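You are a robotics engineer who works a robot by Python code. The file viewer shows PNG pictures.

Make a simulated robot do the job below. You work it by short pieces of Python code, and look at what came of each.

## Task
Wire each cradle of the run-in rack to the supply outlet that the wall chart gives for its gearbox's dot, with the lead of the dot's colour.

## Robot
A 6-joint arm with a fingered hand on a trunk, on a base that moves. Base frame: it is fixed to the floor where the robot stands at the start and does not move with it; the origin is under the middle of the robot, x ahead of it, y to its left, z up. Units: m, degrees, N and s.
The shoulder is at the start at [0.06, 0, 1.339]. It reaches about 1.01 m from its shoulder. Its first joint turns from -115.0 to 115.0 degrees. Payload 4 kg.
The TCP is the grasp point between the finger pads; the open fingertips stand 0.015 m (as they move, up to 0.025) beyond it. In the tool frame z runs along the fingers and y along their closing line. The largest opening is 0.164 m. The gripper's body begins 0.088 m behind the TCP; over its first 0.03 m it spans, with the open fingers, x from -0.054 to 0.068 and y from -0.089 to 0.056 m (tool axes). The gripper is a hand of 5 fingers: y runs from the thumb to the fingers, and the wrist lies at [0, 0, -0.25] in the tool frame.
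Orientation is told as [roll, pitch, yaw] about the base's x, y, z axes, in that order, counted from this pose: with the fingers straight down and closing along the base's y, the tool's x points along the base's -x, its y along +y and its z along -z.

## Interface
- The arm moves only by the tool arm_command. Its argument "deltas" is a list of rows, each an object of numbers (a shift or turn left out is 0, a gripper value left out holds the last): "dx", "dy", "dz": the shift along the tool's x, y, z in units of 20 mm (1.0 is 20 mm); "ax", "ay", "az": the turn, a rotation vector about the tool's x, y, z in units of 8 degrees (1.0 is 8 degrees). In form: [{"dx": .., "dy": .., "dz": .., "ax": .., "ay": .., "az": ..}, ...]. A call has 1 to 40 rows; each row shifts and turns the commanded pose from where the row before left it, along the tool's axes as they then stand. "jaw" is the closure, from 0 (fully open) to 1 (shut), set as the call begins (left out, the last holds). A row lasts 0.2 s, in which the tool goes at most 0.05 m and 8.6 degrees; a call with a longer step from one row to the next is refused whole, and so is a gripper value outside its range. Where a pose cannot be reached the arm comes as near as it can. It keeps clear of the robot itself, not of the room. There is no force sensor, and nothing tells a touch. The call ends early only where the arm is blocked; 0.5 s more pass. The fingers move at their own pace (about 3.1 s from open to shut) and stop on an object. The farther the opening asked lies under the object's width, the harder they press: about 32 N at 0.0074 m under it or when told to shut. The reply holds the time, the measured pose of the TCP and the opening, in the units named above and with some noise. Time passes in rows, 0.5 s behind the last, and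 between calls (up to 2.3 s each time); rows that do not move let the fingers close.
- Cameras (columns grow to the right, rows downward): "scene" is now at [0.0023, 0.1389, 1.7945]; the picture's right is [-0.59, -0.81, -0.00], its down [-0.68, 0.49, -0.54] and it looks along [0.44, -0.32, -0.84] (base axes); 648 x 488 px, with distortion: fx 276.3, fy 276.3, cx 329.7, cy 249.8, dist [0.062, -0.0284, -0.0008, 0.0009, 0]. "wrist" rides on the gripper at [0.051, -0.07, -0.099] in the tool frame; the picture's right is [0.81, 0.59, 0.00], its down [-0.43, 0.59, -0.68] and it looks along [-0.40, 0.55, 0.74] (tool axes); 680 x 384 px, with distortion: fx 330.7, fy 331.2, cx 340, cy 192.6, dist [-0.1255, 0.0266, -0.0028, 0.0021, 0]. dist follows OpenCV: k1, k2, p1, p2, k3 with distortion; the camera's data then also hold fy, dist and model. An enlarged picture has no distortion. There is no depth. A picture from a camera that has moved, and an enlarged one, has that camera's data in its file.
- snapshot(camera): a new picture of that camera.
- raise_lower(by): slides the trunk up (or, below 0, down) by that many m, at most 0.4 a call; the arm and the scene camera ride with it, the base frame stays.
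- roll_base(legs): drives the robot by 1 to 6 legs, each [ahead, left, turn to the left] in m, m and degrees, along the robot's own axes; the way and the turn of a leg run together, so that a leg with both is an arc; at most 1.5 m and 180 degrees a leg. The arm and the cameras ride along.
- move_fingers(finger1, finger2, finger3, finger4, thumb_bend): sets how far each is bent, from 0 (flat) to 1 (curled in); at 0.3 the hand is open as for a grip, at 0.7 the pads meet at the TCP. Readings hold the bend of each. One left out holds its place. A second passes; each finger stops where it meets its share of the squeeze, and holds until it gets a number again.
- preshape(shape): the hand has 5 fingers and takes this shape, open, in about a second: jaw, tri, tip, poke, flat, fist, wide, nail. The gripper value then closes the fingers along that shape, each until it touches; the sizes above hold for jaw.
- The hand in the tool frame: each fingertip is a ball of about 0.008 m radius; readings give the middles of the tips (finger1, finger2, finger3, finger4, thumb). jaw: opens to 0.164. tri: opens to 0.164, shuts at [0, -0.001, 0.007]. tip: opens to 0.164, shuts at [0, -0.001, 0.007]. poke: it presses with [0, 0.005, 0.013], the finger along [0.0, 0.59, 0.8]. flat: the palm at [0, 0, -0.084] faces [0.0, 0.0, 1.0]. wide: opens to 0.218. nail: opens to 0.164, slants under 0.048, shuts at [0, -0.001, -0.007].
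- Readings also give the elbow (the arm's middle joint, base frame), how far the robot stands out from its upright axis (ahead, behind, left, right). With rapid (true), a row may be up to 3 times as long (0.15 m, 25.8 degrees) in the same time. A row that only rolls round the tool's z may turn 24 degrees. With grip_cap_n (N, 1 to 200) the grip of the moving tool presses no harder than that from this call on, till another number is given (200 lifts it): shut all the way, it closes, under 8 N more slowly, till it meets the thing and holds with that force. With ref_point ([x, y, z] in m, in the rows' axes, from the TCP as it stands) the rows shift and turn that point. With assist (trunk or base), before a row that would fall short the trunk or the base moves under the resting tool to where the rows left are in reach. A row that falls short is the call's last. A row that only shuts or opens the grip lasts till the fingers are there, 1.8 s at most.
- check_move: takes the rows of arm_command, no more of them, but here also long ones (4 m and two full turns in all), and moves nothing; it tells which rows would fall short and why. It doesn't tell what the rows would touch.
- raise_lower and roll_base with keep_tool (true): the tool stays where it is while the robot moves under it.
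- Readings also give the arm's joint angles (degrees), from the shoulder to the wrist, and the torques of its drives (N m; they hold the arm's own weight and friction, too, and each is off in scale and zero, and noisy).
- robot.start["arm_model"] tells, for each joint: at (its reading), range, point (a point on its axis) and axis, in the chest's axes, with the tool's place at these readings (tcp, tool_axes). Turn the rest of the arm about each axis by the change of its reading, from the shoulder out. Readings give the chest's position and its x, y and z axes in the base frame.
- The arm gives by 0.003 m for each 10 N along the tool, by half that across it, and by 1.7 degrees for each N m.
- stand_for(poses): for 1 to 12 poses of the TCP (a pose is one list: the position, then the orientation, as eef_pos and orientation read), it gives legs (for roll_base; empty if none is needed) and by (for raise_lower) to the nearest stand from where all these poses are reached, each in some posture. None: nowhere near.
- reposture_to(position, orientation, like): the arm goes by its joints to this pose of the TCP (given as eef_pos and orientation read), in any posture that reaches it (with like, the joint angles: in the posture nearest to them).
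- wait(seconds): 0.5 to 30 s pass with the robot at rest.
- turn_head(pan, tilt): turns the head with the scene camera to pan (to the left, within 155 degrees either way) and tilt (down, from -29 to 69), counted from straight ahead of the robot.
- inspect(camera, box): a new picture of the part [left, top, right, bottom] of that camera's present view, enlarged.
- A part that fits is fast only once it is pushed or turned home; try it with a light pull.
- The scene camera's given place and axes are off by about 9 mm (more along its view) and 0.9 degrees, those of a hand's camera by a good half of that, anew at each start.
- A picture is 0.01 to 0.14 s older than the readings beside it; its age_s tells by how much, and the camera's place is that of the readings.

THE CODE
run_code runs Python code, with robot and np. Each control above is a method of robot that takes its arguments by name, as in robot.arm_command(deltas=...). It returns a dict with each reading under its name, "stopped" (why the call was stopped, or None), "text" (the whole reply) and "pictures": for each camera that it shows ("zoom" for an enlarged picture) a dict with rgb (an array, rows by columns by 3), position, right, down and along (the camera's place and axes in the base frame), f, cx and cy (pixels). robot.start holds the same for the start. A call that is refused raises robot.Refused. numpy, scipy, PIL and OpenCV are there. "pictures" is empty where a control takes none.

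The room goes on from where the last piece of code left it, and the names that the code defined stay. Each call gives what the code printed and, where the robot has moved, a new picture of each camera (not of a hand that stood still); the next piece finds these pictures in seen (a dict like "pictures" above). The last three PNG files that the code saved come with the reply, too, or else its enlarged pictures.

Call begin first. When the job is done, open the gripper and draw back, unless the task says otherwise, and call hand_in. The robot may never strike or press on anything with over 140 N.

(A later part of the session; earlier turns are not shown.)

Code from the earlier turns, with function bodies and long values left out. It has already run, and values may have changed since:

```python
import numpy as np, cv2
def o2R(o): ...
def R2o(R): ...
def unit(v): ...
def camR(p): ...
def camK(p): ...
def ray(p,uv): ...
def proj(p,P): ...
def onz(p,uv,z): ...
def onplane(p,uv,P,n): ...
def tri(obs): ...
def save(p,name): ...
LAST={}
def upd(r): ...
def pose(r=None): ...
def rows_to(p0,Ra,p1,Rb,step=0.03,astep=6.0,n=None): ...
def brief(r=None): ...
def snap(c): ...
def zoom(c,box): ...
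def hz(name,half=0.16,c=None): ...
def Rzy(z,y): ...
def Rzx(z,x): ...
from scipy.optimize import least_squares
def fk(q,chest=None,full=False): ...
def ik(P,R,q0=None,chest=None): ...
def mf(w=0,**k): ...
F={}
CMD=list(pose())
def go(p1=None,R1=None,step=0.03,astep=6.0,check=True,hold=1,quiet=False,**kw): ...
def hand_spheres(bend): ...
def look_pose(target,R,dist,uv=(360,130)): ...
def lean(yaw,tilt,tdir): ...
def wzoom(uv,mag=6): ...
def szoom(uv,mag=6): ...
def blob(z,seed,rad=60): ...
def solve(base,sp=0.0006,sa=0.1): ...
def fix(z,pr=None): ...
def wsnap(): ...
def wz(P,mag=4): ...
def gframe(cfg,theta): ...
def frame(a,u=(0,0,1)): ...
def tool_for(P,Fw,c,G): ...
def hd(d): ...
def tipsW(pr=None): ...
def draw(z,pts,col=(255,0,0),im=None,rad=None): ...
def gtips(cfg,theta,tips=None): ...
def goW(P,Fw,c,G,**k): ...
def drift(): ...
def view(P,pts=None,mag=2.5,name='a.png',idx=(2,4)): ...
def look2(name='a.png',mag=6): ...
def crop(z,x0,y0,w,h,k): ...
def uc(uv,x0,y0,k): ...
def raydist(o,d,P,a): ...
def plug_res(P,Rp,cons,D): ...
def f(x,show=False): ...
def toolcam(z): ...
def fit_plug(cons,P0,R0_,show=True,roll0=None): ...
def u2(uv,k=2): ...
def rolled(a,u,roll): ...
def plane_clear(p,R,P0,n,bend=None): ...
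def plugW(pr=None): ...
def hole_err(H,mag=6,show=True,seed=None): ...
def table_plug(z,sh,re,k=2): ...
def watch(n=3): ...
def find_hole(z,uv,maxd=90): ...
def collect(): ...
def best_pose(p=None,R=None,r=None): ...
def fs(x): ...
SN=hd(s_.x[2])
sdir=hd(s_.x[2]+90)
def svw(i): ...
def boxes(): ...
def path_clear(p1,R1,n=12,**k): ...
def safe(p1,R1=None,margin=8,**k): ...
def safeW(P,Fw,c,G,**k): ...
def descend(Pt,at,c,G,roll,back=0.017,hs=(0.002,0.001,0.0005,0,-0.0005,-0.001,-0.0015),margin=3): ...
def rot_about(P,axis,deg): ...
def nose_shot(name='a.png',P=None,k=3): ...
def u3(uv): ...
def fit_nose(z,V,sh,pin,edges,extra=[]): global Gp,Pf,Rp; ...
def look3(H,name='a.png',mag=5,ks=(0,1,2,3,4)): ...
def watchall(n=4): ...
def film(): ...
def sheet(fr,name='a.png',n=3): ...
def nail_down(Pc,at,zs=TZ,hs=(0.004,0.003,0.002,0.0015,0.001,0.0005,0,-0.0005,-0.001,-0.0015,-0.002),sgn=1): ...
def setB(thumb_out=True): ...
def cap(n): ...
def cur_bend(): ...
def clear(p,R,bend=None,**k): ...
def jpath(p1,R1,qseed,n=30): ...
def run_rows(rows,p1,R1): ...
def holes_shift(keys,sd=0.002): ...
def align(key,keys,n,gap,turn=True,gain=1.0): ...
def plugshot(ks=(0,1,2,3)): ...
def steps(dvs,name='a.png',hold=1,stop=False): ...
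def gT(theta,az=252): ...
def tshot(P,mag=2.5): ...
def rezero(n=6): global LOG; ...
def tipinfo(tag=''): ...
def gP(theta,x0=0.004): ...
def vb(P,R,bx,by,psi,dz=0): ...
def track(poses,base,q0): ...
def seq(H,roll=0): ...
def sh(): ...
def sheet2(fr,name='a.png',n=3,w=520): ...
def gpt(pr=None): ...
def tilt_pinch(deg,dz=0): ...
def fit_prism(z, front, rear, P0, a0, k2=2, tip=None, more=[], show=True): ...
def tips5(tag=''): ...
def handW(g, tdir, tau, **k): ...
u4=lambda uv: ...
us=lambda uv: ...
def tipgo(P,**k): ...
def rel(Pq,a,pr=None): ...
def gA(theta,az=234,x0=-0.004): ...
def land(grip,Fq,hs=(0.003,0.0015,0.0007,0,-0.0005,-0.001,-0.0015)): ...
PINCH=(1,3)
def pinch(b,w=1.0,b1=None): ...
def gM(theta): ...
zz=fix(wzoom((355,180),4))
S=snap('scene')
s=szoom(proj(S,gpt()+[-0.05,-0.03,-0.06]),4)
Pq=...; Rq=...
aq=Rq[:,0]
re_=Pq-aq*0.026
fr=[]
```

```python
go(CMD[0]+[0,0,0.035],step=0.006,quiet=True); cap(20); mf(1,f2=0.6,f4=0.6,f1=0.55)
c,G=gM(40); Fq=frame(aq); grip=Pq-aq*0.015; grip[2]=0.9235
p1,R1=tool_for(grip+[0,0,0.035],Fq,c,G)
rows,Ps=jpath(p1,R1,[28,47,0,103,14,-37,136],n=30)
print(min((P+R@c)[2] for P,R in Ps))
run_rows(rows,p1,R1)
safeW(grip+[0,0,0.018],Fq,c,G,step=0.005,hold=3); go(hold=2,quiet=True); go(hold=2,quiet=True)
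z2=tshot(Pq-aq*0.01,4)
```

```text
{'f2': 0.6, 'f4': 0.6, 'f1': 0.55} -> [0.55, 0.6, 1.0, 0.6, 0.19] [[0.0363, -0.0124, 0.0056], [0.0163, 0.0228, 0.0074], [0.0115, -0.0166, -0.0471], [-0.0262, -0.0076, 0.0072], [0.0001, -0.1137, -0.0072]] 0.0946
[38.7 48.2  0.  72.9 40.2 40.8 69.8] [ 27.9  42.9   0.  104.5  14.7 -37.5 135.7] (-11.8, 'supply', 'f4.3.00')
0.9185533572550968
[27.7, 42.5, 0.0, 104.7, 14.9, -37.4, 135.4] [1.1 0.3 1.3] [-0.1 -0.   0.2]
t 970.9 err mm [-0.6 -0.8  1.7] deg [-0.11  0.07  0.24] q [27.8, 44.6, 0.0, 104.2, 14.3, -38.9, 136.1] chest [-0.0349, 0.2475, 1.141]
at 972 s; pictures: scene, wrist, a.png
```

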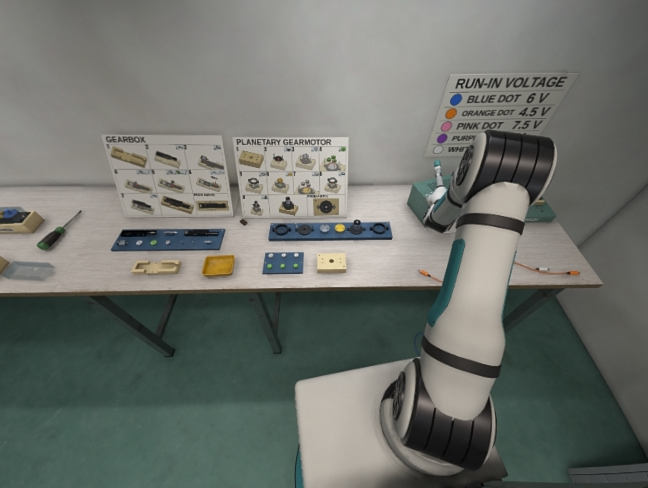

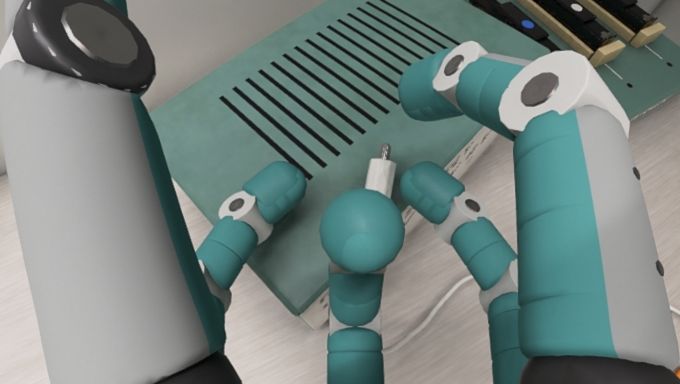

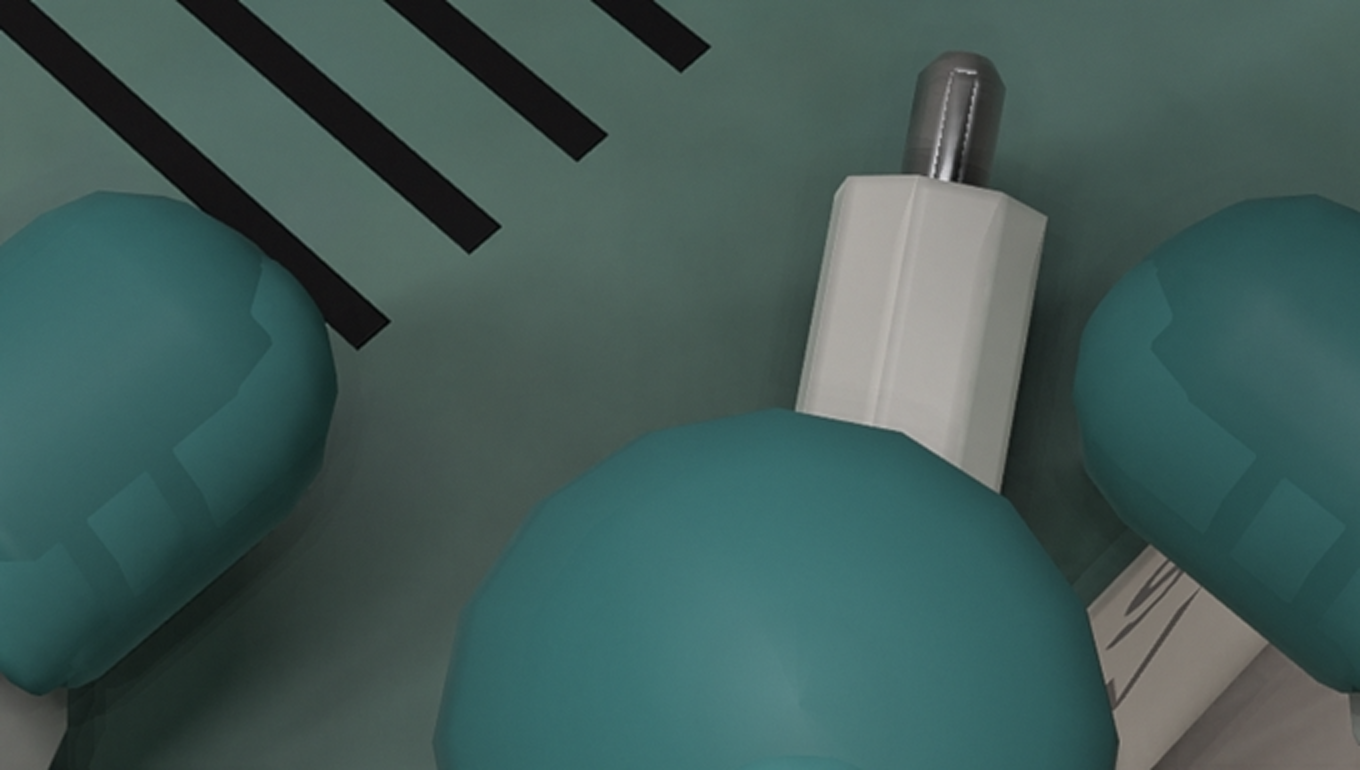

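```python
w=wsnap()
E=[np.r_[(F['s15']-sdir*s+SN*0.003)[:2],0.9135] for s in np.arange(-0.03,0.21,0.02)]+[np.r_[(F['s15']+sdir*0.029+SN*s)[:2],0.9135] for s in np.arange(0,0.15,0.02)]
im=draw(w,E+[F['rL'],F['rM'],F['rR']],(255,0,0))
save(cv2.resize(im,None,fx=2,fy=2,interpolation=cv2.INTER_CUBIC),'b.png')
def jpath2(p1,R1,qseed,ref,n=30,lift=0.0):
    """joint-space swing of the wrist with the tool point ref kept on a straight line"""
    q0,_=ik(CMD[0],CMD[1]); q1,e=ik(p1,R1,qseed); assert e<0.1
    A=CMD[0]+CMD[1]@ref; B=p1+R1@ref; Ps=[]
    for s in np.linspace(0,1,n+1):
        q=q0+(q1-q0)*s; T=A+(B-A)*s+[0,0,lift*np.sin(np.pi*s)]
        def f(x):
            qq=q.copy(); qq[[0,1,3]]=x; P,R=fk(qq); return (P+R@ref-T)*1000
        x=least_squares(f,q[[0,1,3]]).x; q[[0,1,3]]=x; Ps.append(fk(q))
    Ps[0]=(CMD[0],CMD[1]); Ps[-1]=(p1,R1)
    rows=sum([rows_to(*Ps[i],*Ps[i+1],n=1) for i in range(n)],[])
    m=min(clear(*P,n=1)[0] for P in Ps); print(q0,q1,m); assert m[0]>10,m
    return rows,Ps
del jpath
```

```text
at 972 s; pictures: b.png
```

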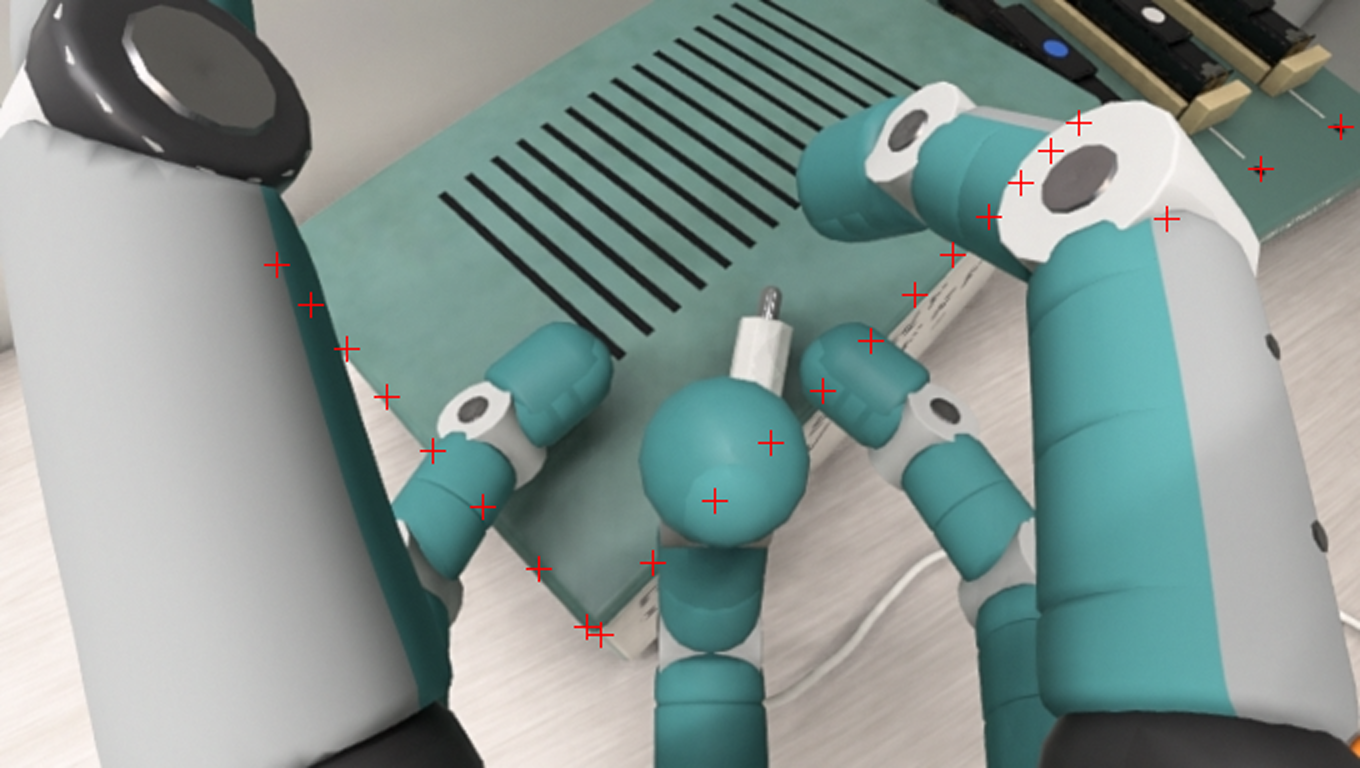

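```python
lq=unit(np.cross([0,0,1],aq))
safe(CMD[0]-lq*0.015-unit(np.r_[aq[:2],0])*0.012,step=0.005,hold=3); go(hold=2,quiet=True); go(hold=2,quiet=True)
z3=tshot(Pq-aq*0.012-lq*0.015,4)
```

```text
t 973.8 err mm [-0.5  1.1  1.8] deg [-0.11  0.07  0.14] q [29.1, 43.3, 0.0, 107.0, 12.0, -40.2, 137.7] chest [-0.0349, 0.2475, 1.141]
at 975 s; pictures: scene, wrist, a.png
```

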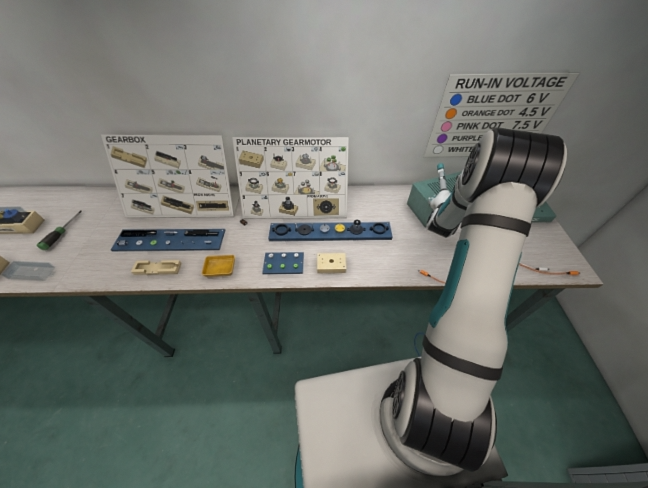

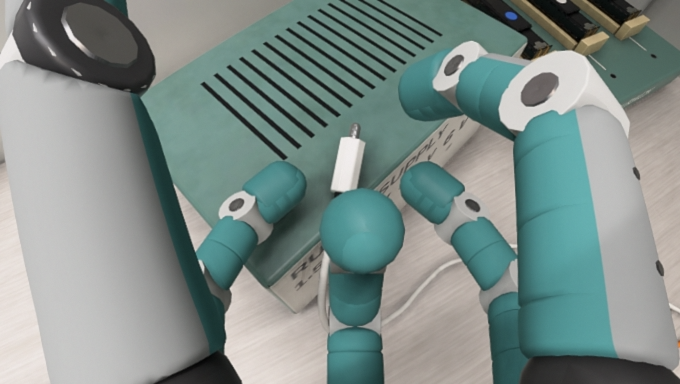

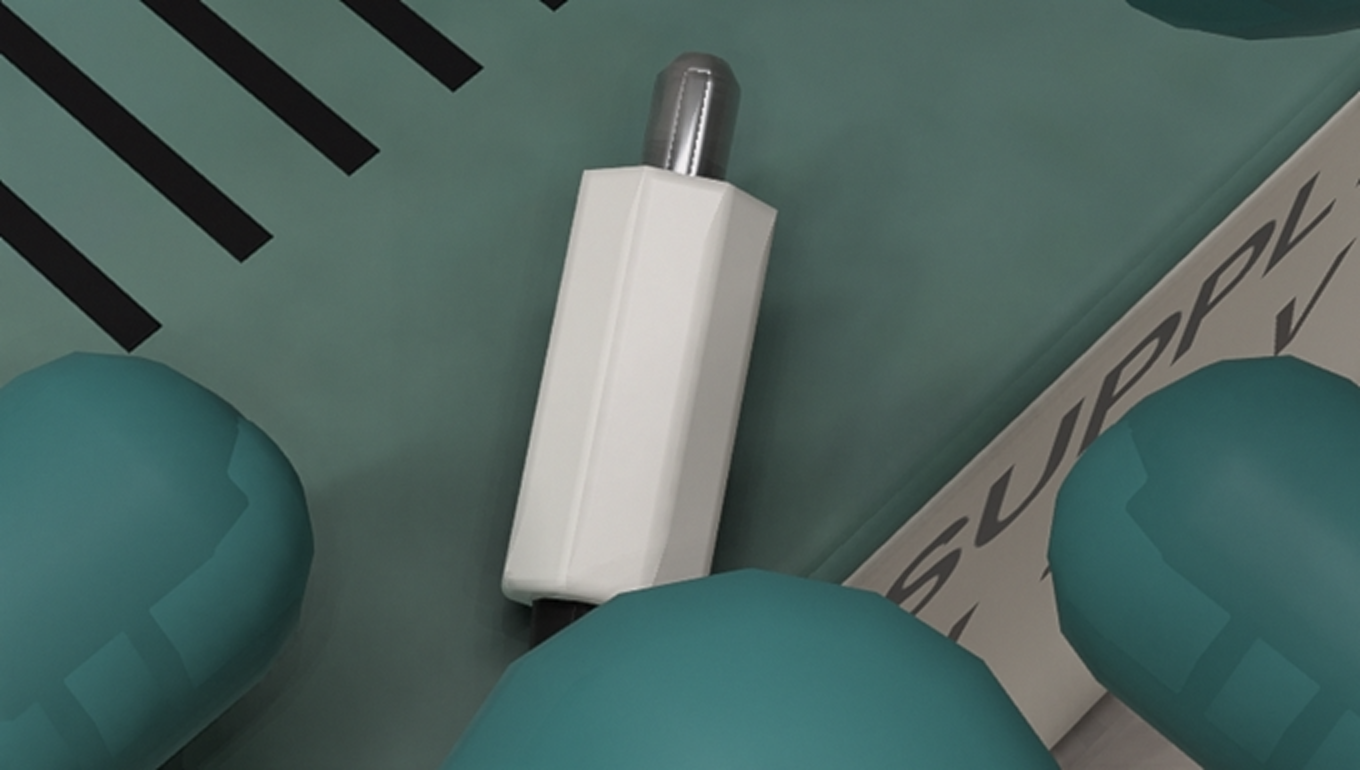

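```python
Pq,Rq=fit_prism(z3,{1:(583,170),2:(646,166),3:(729,183),4:(777,211)},{1:(504,578),2:(566,588)},Pq-lq*0.015,aq,more=[(z2,{0:(836,195),1:(848,177),2:(918,176),3:(1003,192),4:(1047,217)},{},2)])
aq=Rq[:,0]; re_=Pq-aq*0.026; print('rear',re_,(re_-F['s15'])@SN,(re_-F['s15'])@sdir)
grip=Pq-aq*0.015; print(grip,(grip-F['s15'])@SN)
for th_ in (45,40):
  for rl in (0,-8,8):
    pr=tool_for(grip,rolled(aq,[0,0,1],rl),*gM(th_)); print(th_,rl,clear(*pr,bend=[0.6,0.66,1,0.66,0.15])[:1],ik(*pr), (np.array([[0.0094,0.0129,0.007],[-0.0152,-0.005,0.007]])@pr[1].T+pr[0])[:,2])
```

```text
P [ 0.6758 -0.1611  0.9285] a [ 0.605 -0.702  0.375] head -49.3 elev 22.0 rms 3.47 sd [0.74 0.8  1.57] [3.1 0.8] sg 1
rear [ 0.66   -0.1428  0.9187] 0.007967844124251616 -0.024996447305110647
[ 0.6667 -0.1505  0.9229] 0.013390554521866011
45 0 [(-1.1, 'supply', 'f2.3.00')] (array([ 24.3,  47.9,   0. ,  99.9,  37.8, -39.2, 123.3]), 0.0) [0.922 0.922]
45 -8 [(-3.1, 'supply', 'f4.2.00')] (array([ 21.9,  49.3,   0. ,  97.3,  49.6, -41.9, 109. ]), 0.0) [0.9239 0.92  ]
45 8 [(-3.0, 'supply', 'f2.3.00')] (array([ 26.9,  47.2,   0. , 101.9,  24.6, -38.3, 138.7]), 0.0) [0.92   0.9239]
40 0 [(-1.1, 'supply', 'f2.3.00')] (array([ 24. ,  49.9,   0. , 100.4,  34.3, -46.1, 127.1]), 0.0) [0.9219 0.922 ]
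40 -8 [(-4.8, 'supply', 'f4.2.00')] (array([ 21.8,  51.1,   0. ,  98. ,  44.2, -47.9, 114.3]), 0.0) [0.9239 0.92  ]
40 8 [(-3.0, 'supply', 'f2.3.00')] (array([ 26.3,  49.3,   0. , 102.2,  23.7, -45.7, 140.3]), 0.0) [0.92   0.9239]
at 975 s; pictures: none, as the robot has not moved
```

```python
c,G=gM(40); grip=Pq-aq*0.0155; Fq=rolled(aq,[0,0,1],4); grip[2]=0.9235
mf(0.5,f2=0.635,f4=0.635,f1=0.58)
safeW(grip+[0,0,0.016],Fq,c,G,step=0.005,astep=2,hold=3,margin=3); go(hold=2,quiet=True); go(hold=2,quiet=True)
off=best_pose()[0]-CMD[0]; print(off*1000)
for h in (0.008,0.004):
    goW(grip+[0,0,h]-off,Fq,c,G,step=0.002,hold=2,quiet=True,check=False); tipinfo(h)
go(hold=2,quiet=True)
print(tipsW()[[1,3]])
z=wz(grip+aq*0.005,4); im=draw(z,[gpt(best_pose()),Pq]); save(cv2.resize(im,None,fx=2,fy=2,interpolation=cv2.INTER_CUBIC),'a.png')
```

```text
{'f2': 0.635, 'f4': 0.635, 'f1': 0.58} -> [0.57, 0.63, 1.0, 0.63, 0.19] [[0.0331, -0.0117, 0.0056], [0.0129, 0.0182, 0.0066], [0.0115, -0.0166, -0.0471], [-0.0226, -0.007, 0.0067], [0.0001, -0.1137, -0.0072]] 0.0945
t 978.5 err mm [0.4 1.4 2.1] deg [-0.04 -0.03  0.19] q [24.9, 46.8, 0.0, 102.8, 29.6, -44.7, 132.7] chest [-0.0348, 0.2476, 1.141]
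[0.4213 1.2906 2.1886]
0.008 bend [0.63, 0.63] gap 43.5 tips(a,l,u) [[-2.2, -21.1, -2.3], [-2.4, 22.4, -2.7]] err [0.3 0.4 2. ] tq -24.5 -10.03
0.004 bend [0.63, 0.63] gap 43.5 tips(a,l,u) [[-2.2, -21.1, -2.3], [-2.4, 22.4, -2.7]] err [-0.1  1.8  0.8] tq -24.59 -9.62
[[ 0.6498 -0.1633  0.9222]
 [ 0.6819 -0.134   0.9245]]
at 983 s; pictures: scene, wrist, a.png
```

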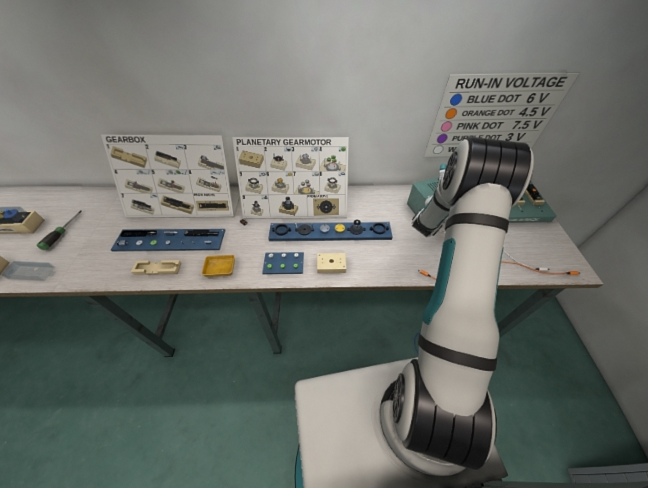

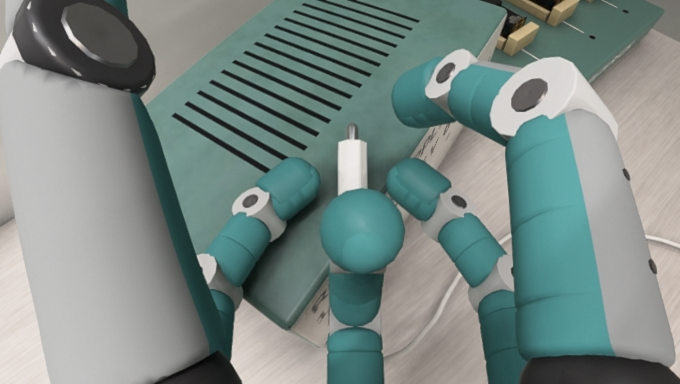

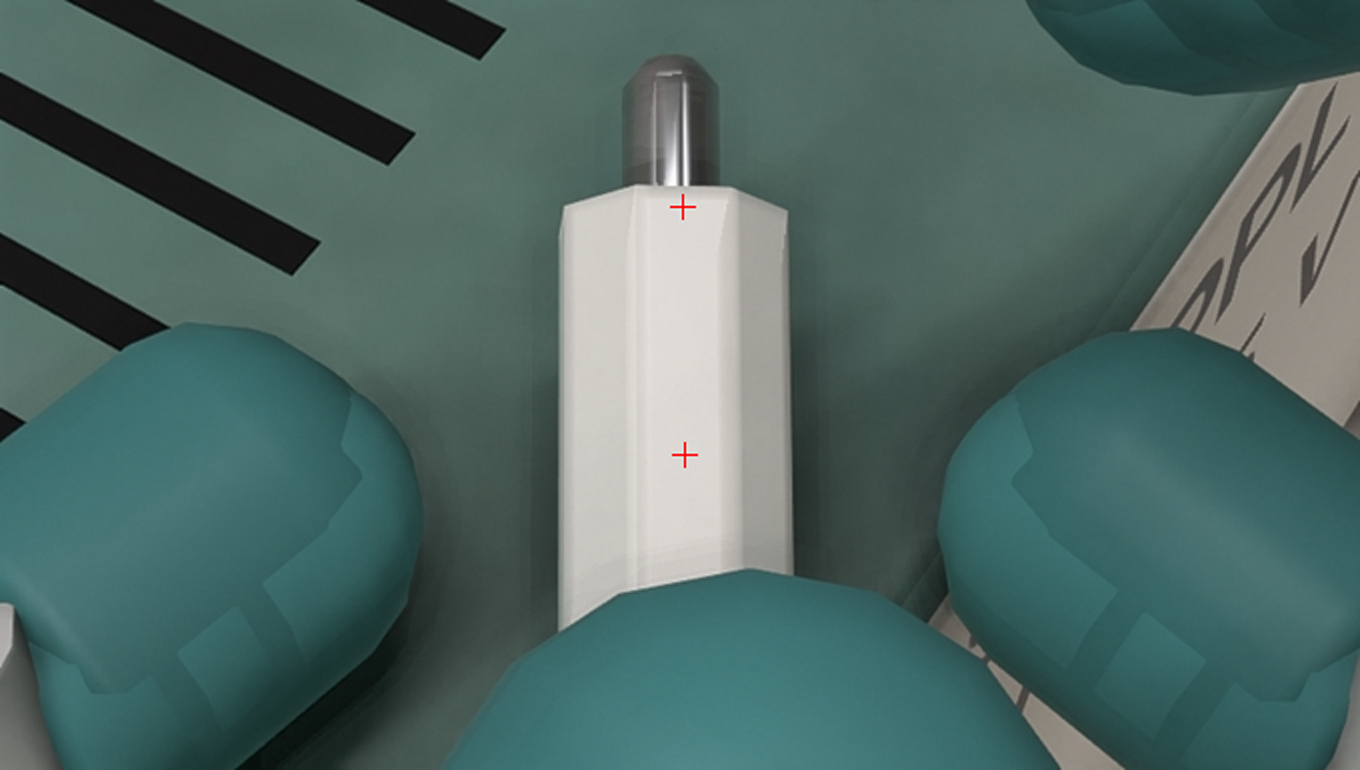

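```python
def tipsM(tag=''):
    T=np.array(LAST['fingertips'])[[1,3,0]]; L=(T-c)@G*1000
    print(tag,[LAST['bend'][i] for i in (1,3,0)],'f2,f4,f1',L.round(1).tolist(),'err',((pose()[0]-CMD[0])*1000).round(1),'tq',LAST['joint torques'][1],LAST['joint torques'][3])
fr=[]
go(CMD[0]-unit(np.r_[aq[:2],0])*0.0012,quiet=True,check=False)
mf(0.5,f2=0.66,f4=0.66,f1=0.62); tipsM(); print(tipsW()[[1,3],2])
t0=[LAST['fingertips'][i] for i in PINCH]
for i in range(6):
    go(CMD[0]-[0,0,0.0008],step=0.002,hold=2,quiet=True,check=False); tipsM(i); zt=tipsW()[[1,3],2]; print(zt)
    if [LAST['fingertips'][i] for i in PINCH]!=t0 or zt[1]<0.9228: break
fr.append(sh())
cap(14)
for k in (dict(finger2=0.675,finger4=0.675,finger1=0.645),dict(finger2=0.685,finger4=0.685,finger1=0.665)):
    upd(robot.move_fingers(**k)); upd(robot.wait(seconds=0.5)); tipsM(); fr.append(sh())
sheet2(fr)
```

```text
{'f2': 0.66, 'f4': 0.66, 'f1': 0.62} -> [0.62, 0.66, 1.0, 0.66, 0.19] [[0.023, -0.0077, 0.0068], [0.0089, 0.0132, 0.0075], [0.0115, -0.0166, -0.0471], [-0.0143, -0.0052, 0.0067], [0.0001, -0.1137, -0.0072]] 0.0949
 [0.66, 0.66, 0.62] f2,f4,f1 [[-0.4, -15.0, -1.6], [-0.2, 14.6, -0.1], [15.3, -14.1, 18.2]] err [1.5 0.1 2.7] tq -24.24 -9.59
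[0.9244 0.9278]
0 [0.66, 0.66, 0.62] f2,f4,f1 [[-0.4, -15.0, -1.6], [-0.2, 14.6, -0.1], [15.3, -14.1, 18.2]] err [ 0.6 -0.1 -0.4] tq -23.92 -9.41
[0.9228 0.9262]
1 [0.66, 0.66, 0.62] f2,f4,f1 [[-0.4, -15.0, -1.6], [-0.2, 14.6, -0.1], [15.3, -14.1, 18.2]] err [0.7 0.4 0.4] tq -23.92 -10.55
[0.9219 0.9252]
2 [0.66, 0.66, 0.62] f2,f4,f1 [[-0.4, -15.0, -1.6], [-0.2, 14.6, -0.1], [15.3, -14.1, 18.2]] err [1.3 1.1 2.6] tq -24.47 -9.8
[0.9216 0.9249]
3 [0.66, 0.66, 0.62] f2,f4,f1 [[-0.4, -15.0, -1.6], [-0.2, 14.6, -0.1], [15.3, -14.1, 18.2]] err [1.3 1.1 3.4] tq -24.0 -10.4
[0.922  0.9253]
4 [0.66, 0.66, 0.62] f2,f4,f1 [[-0.4, -15.0, -1.6], [-0.2, 14.6, -0.1], [15.3, -14.1, 18.2]] err [-0.5  1.5  2.4] tq -24.51 -10.34
[0.9215 0.9249]
5 [0.66, 0.66, 0.62] f2,f4,f1 [[-0.4, -15.0, -1.6], [-0.2, 14.6, -0.1], [15.3, -14.1, 18.2]] err [-0.5  1.5  3.2] tq -23.54 -9.99
[0.921  0.9243]
 [0.67, 0.66, 0.64] f2,f4,f1 [[0.4, -14.4, -0.6], [0.2, 13.8, -0.1], [13.1, -12.4, 15.9]] err [-0.5  1.6  3.2] tq -24.0 -10.5
 [0.67, 0.68, 0.66] f2,f4,f1 [[1.0, -12.6, 0.4], [0.3, 12.2, -0.2], [11.6, -9.2, 12.7]] err [-0.5  1.5  3.2] tq -24.09 -10.29
at 993 s; pictures: scene, wrist, a.png
```

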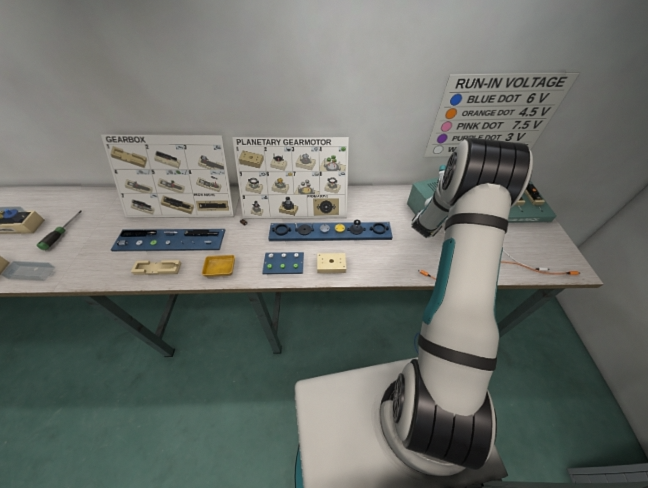

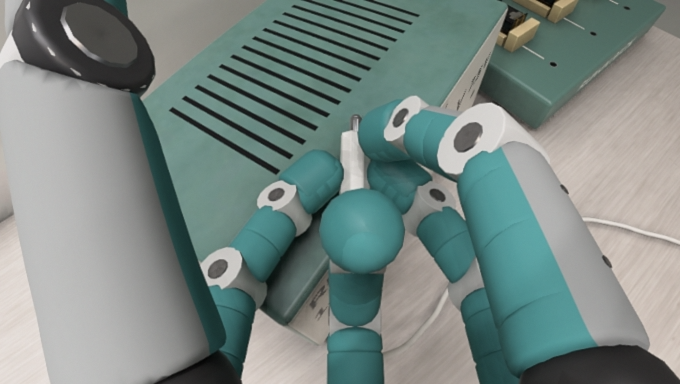

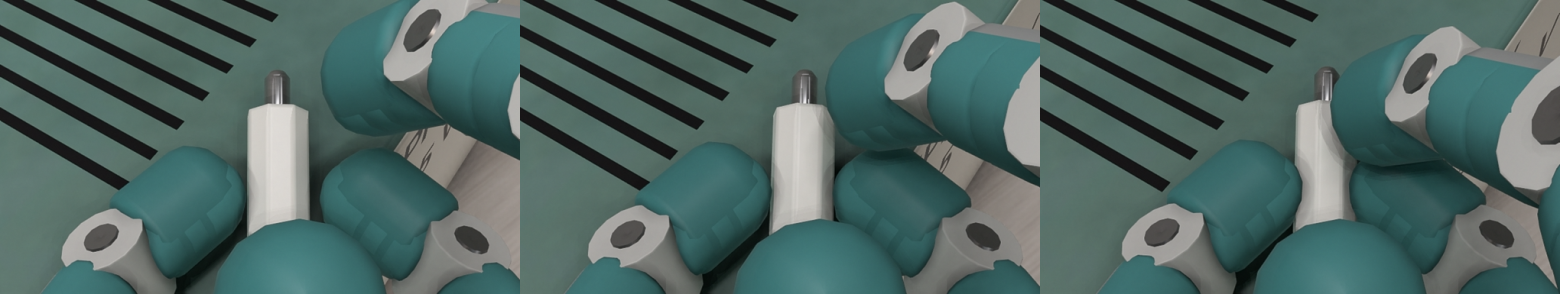

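```python
fr=[]
for k in (dict(finger2=0.69,finger4=0.69,finger1=0.68),dict(finger2=0.70,finger4=0.70,finger1=0.70)):
    upd(robot.move_fingers(**k)); upd(robot.wait(seconds=0.5)); tipsM(); fr.append(sh())
for dz in (0.004,0.008):
    go(CMD[0]+[0,0,dz],step=0.003,quiet=True,check=False); tipsM(dz); fr.append(sh())
for i in range(2):
    upd(robot.wait(seconds=1.5)); tipsM(); fr.append(sh())
sheet2(fr)
```

```text
[0.66, 0.68, 0.68] f2,f4,f1 [[1.8, -13.6, -1.9], [2.0, 11.2, 1.2], [9.7, -7.5, 11.3]] err [-0.5  1.3  2.9] tq -23.19 -8.83
 [0.67, 0.66, 0.69] f2,f4,f1 [[2.4, -12.3, -1.4], [0.9, 12.5, -2.4], [8.1, -4.3, 9.0]] err [-0.3  1.6  3.1] tq -22.31 -7.91
0.004 [0.67, 0.66, 0.69] f2,f4,f1 [[2.4, -12.3, -1.4], [-0.4, 11.9, -4.4], [8.1, -4.3, 9.0]] err [-0.1  0.9  3. ] tq -24.08 -10.35
0.008 [0.67, 0.66, 0.69] f2,f4,f1 [[2.4, -12.3, -1.4], [-0.4, 11.9, -4.4], [8.1, -4.3, 9.0]] err [1.1 2.  2.7] tq -23.91 -10.25
 [0.67, 0.66, 0.69] f2,f4,f1 [[2.4, -12.3, -1.4], [-0.4, 11.9, -4.4], [8.1, -4.3, 9.0]] err [1.1 2.  2.5] tq -23.96 -10.15
 [0.67, 0.66, 0.69] f2,f4,f1 [[2.4, -12.3, -1.4], [-0.4, 11.9, -4.4], [8.1, -4.3, 9.0]] err [1.1 2.  2.5] tq -23.72 -9.6
at 1001 s; pictures: scene, wrist, a.png
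```

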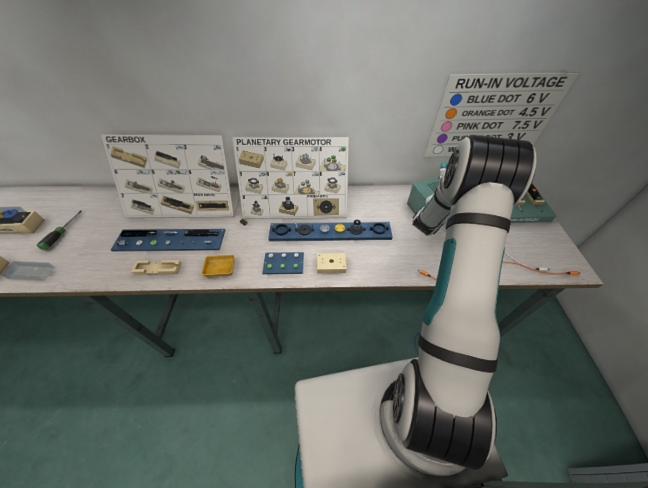

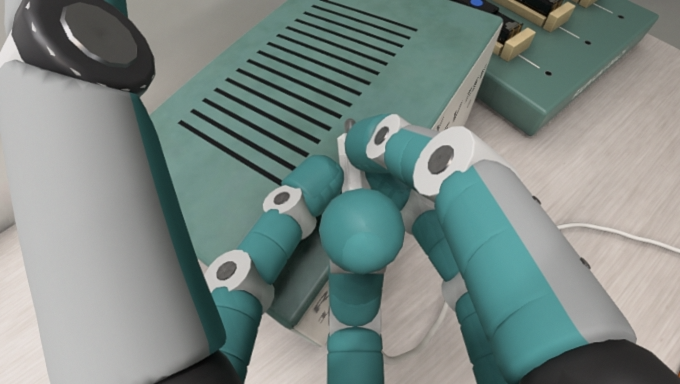

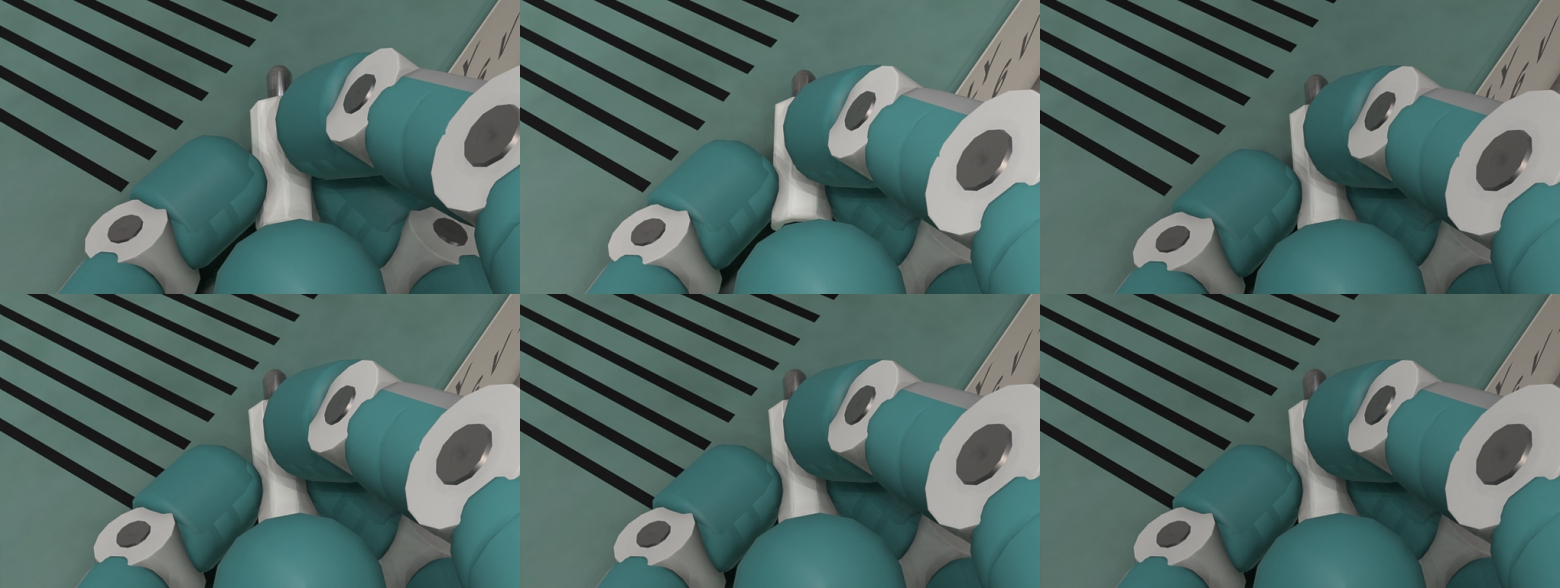

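```python
g=gpt(); safe(CMD[0]+[0,0,0.015],step=0.005,quiet=True,margin=3)
W1=F['s15']-SN*0.075; W1[2]=0.945
safeW(W1,frame(hd(-35)),c,G,step=0.008,astep=2.5,hold=2); tipsM()
W2=F['s15']-SN*0.07; W2[2]=0.90
p1,R1=tool_for(W2,frame(SN),c,G)
rows,Ps=jpath2(p1,R1,[42,50,0,96,95,36,20],c,n=38)
print([np.degrees(np.arcsin((R@G[:,0])[2])).round(0) for P,R in Ps[::5]])
run_rows(rows,p1,R1); tipsM()
safeW(F['s15']-SN*0.05,frame(SN),c,G,step=0.006,hold=3); go(hold=2,quiet=True); go(hold=2,quiet=True); tipsM()
zn=toolcam(wzoom((349,145),6)); save(cv2.resize(zn['rgb'][:384,140:540],None,fx=3,fy=3,interpolation=cv2.INTER_CUBIC),'a.png')
S=snap('scene'); s=szoom(proj(S,F['s15']-SN*0.02),6); save(cv2.resize(s['rgb'],None,fx=2,fy=2,interpolation=cv2.INTER_CUBIC),'b.png')
```

```text
t 1004.9 err mm [0.4 1.6 2.2] deg [-0.14 -0.02 -0.11] q [33.9, 30.0, 0.0, 115.5, 3.6, -15.5, 141.3] chest [-0.0353, 0.2475, 1.141]
 [0.67, 0.66, 0.69] f2,f4,f1 [[2.4, -12.3, -1.4], [-0.8, 10.7, -4.4], [8.1, -4.3, 9.0]] err [0.4 1.6 2.2] tq -20.74 -10.68
[ 34.4  30.6   0.  115.    1.4 -15.7 143. ] [48.3 43.8  0.  99.4 85.6 40.1 15.1] (54.0, 'supply', 'f1.3.00')
[np.float64(-0.0), np.float64(-5.0), np.float64(-10.0), np.float64(-14.0), np.float64(-16.0), np.float64(-15.0), np.float64(-11.0), np.float64(-5.0)]
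[48.2, 42.8, 0.0, 100.5, 86.1, 39.8, 14.8] [-1.5  0.4  2.1] [-0.   0.1 -0.3]
 [0.67, 0.66, 0.69] f2,f4,f1 [[2.4, -12.3, -1.4], [-0.8, 10.7, -4.4], [8.1, -4.3, 9.0]] err [-1.5  0.4  2.1] tq -22.96 -10.05
t 1015.3 err mm [-0.8  1.6  0.9] deg [-0.11  0.09 -0.31] q [46.2, 49.6, 0.0, 96.5, 91.1, 38.7, 10.4] chest [-0.0352, 0.2469, 1.141]
 [0.67, 0.66, 0.69] f2,f4,f1 [[2.4, -12.3, -1.4], [-0.8, 10.7, -4.4], [8.1, -4.3, 9.0]] err [-0.9  1.5  0.9] tq -24.46 -9.71
at 1017 s; pictures: scene, wrist, a.png, b.png
```

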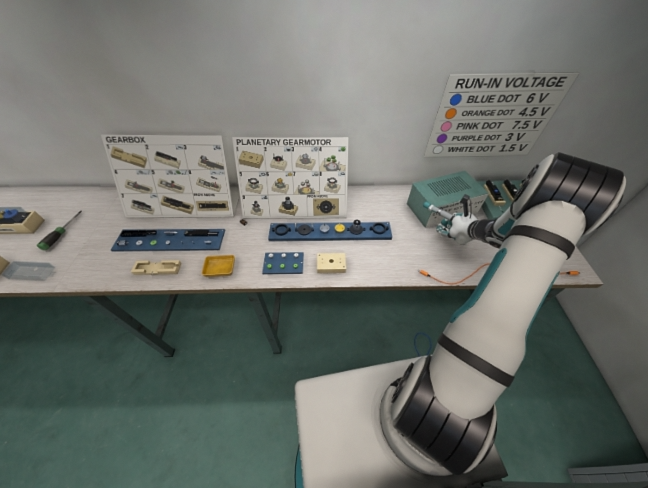

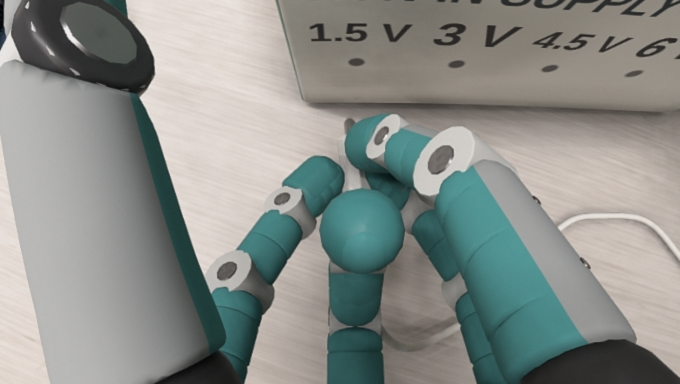

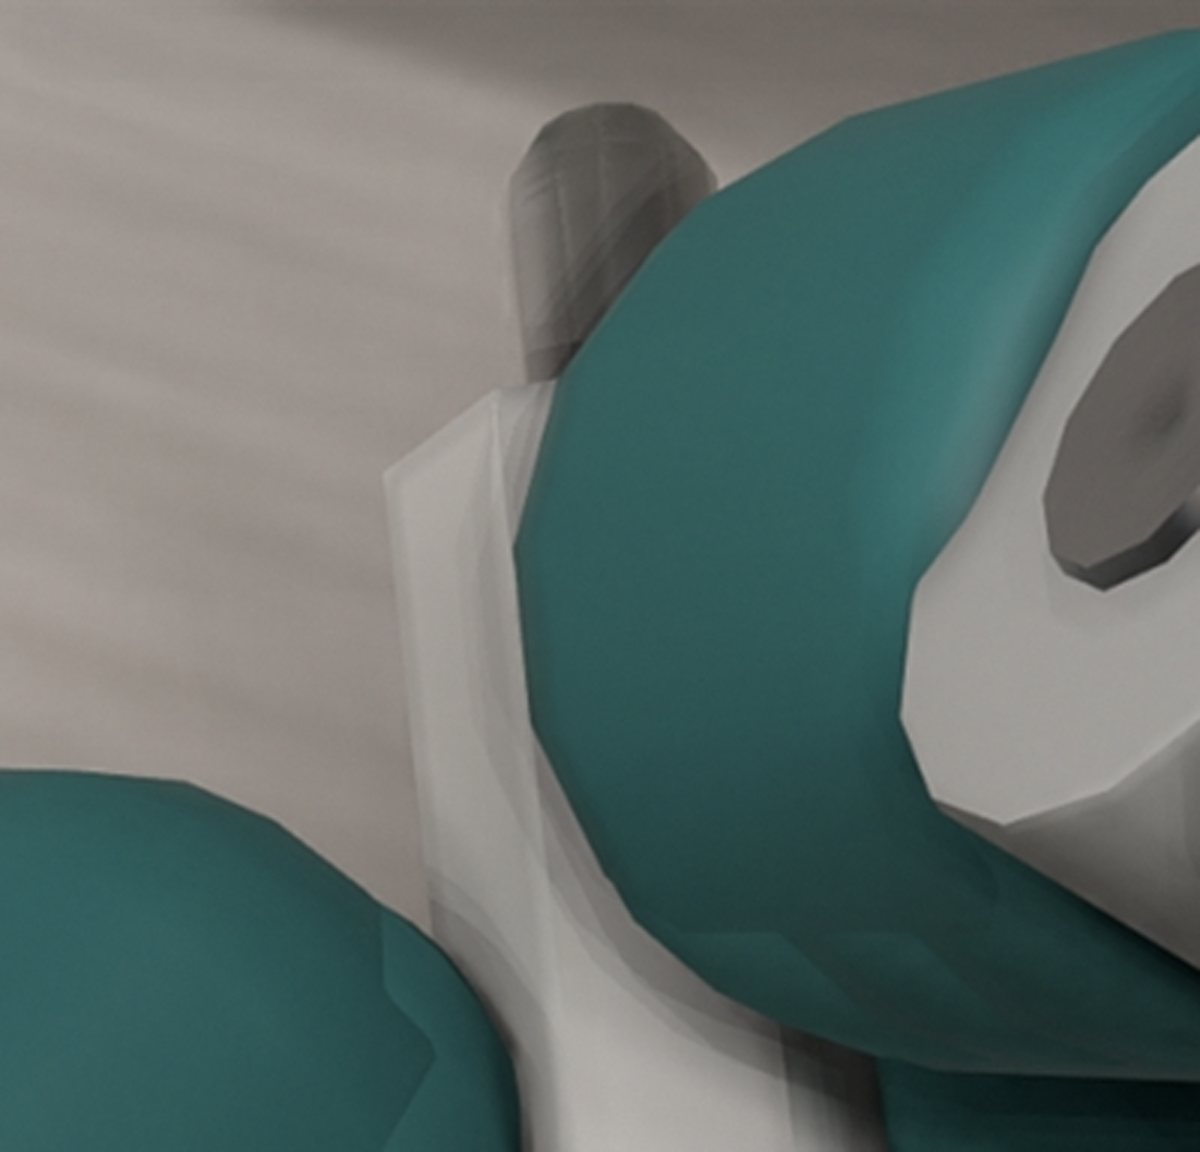

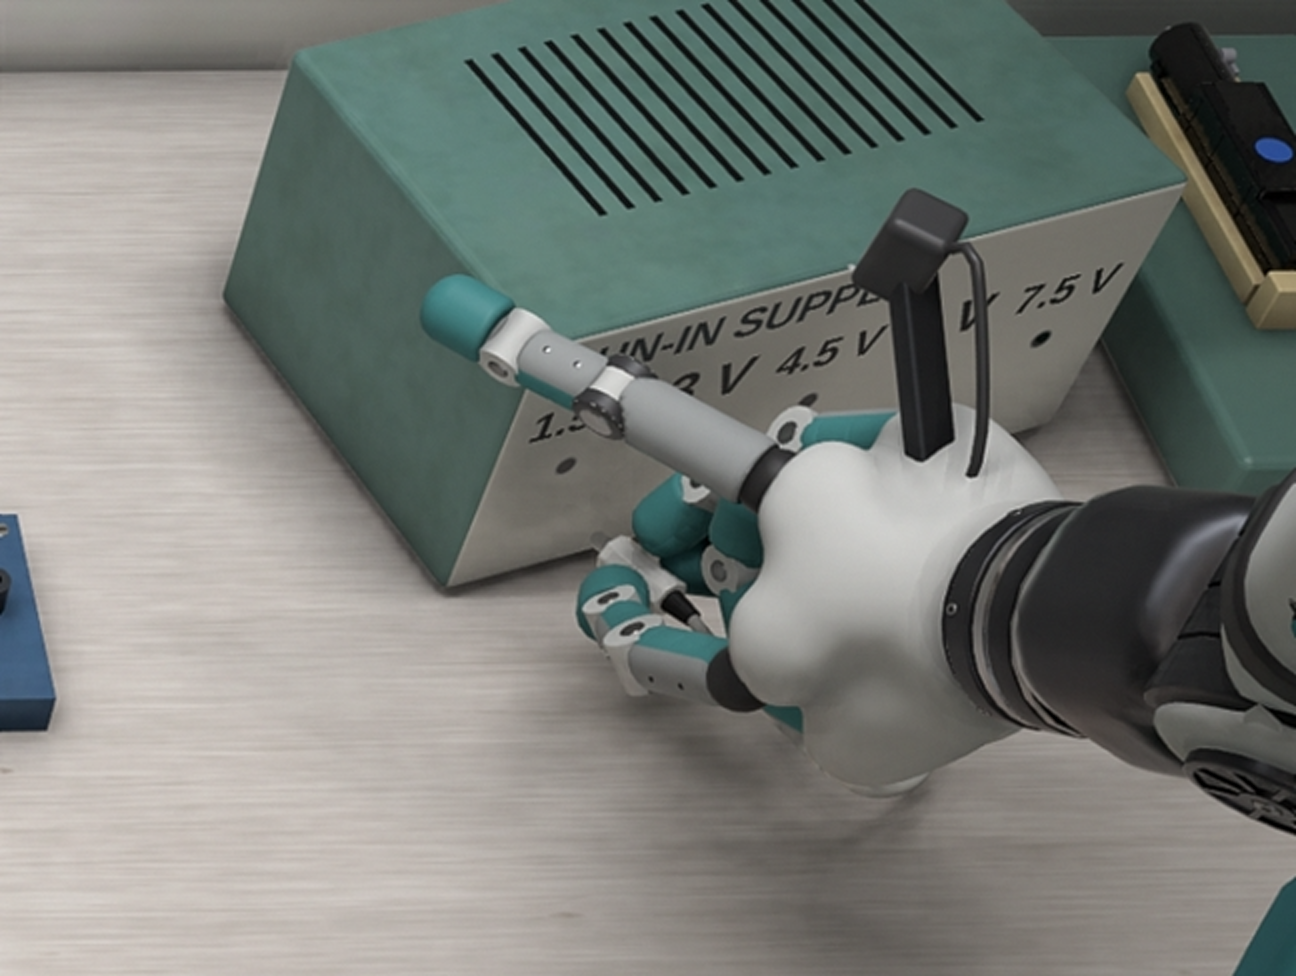

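```python
def scrop(P,name='b.png',half=(60,50),k=10):
    S=snap('scene'); s=szoom(proj(S,P),6)
    b=find_hole(s,proj(s,HK)+SOFF,40) if HK is not None else None
    u=proj(s,P)+SOFF; x0=int(u[0]-half[0]); y0=int(u[1]-half[1])
    im=s['rgb'][y0:y0+2*half[1],x0:x0+2*half[0]].astype(float); im=np.clip((im-im.min())*255/(im.max()-im.min()),0,255).astype(np.uint8)
    save(cv2.resize(im,None,fx=k,fy=k,interpolation=cv2.INTER_CUBIC),name)
    s['U']=lambda uv:np.array([x0+(uv[0]+.5)/k-.5,y0+(uv[1]+.5)/k-.5]); s['hole']=b
    return s
HK=F['s15']; SOFF=np.array([283,232.5])-proj(s,HK); print(SOFF)
s=scrop(F['s15']-SN*0.035,half=(60,55)); print(s['hole'], proj(s,HK))
```

```text
[-25.3191   8.7534]
None [296.5191 205.6466]
at 1017 s; pictures: b.png
```

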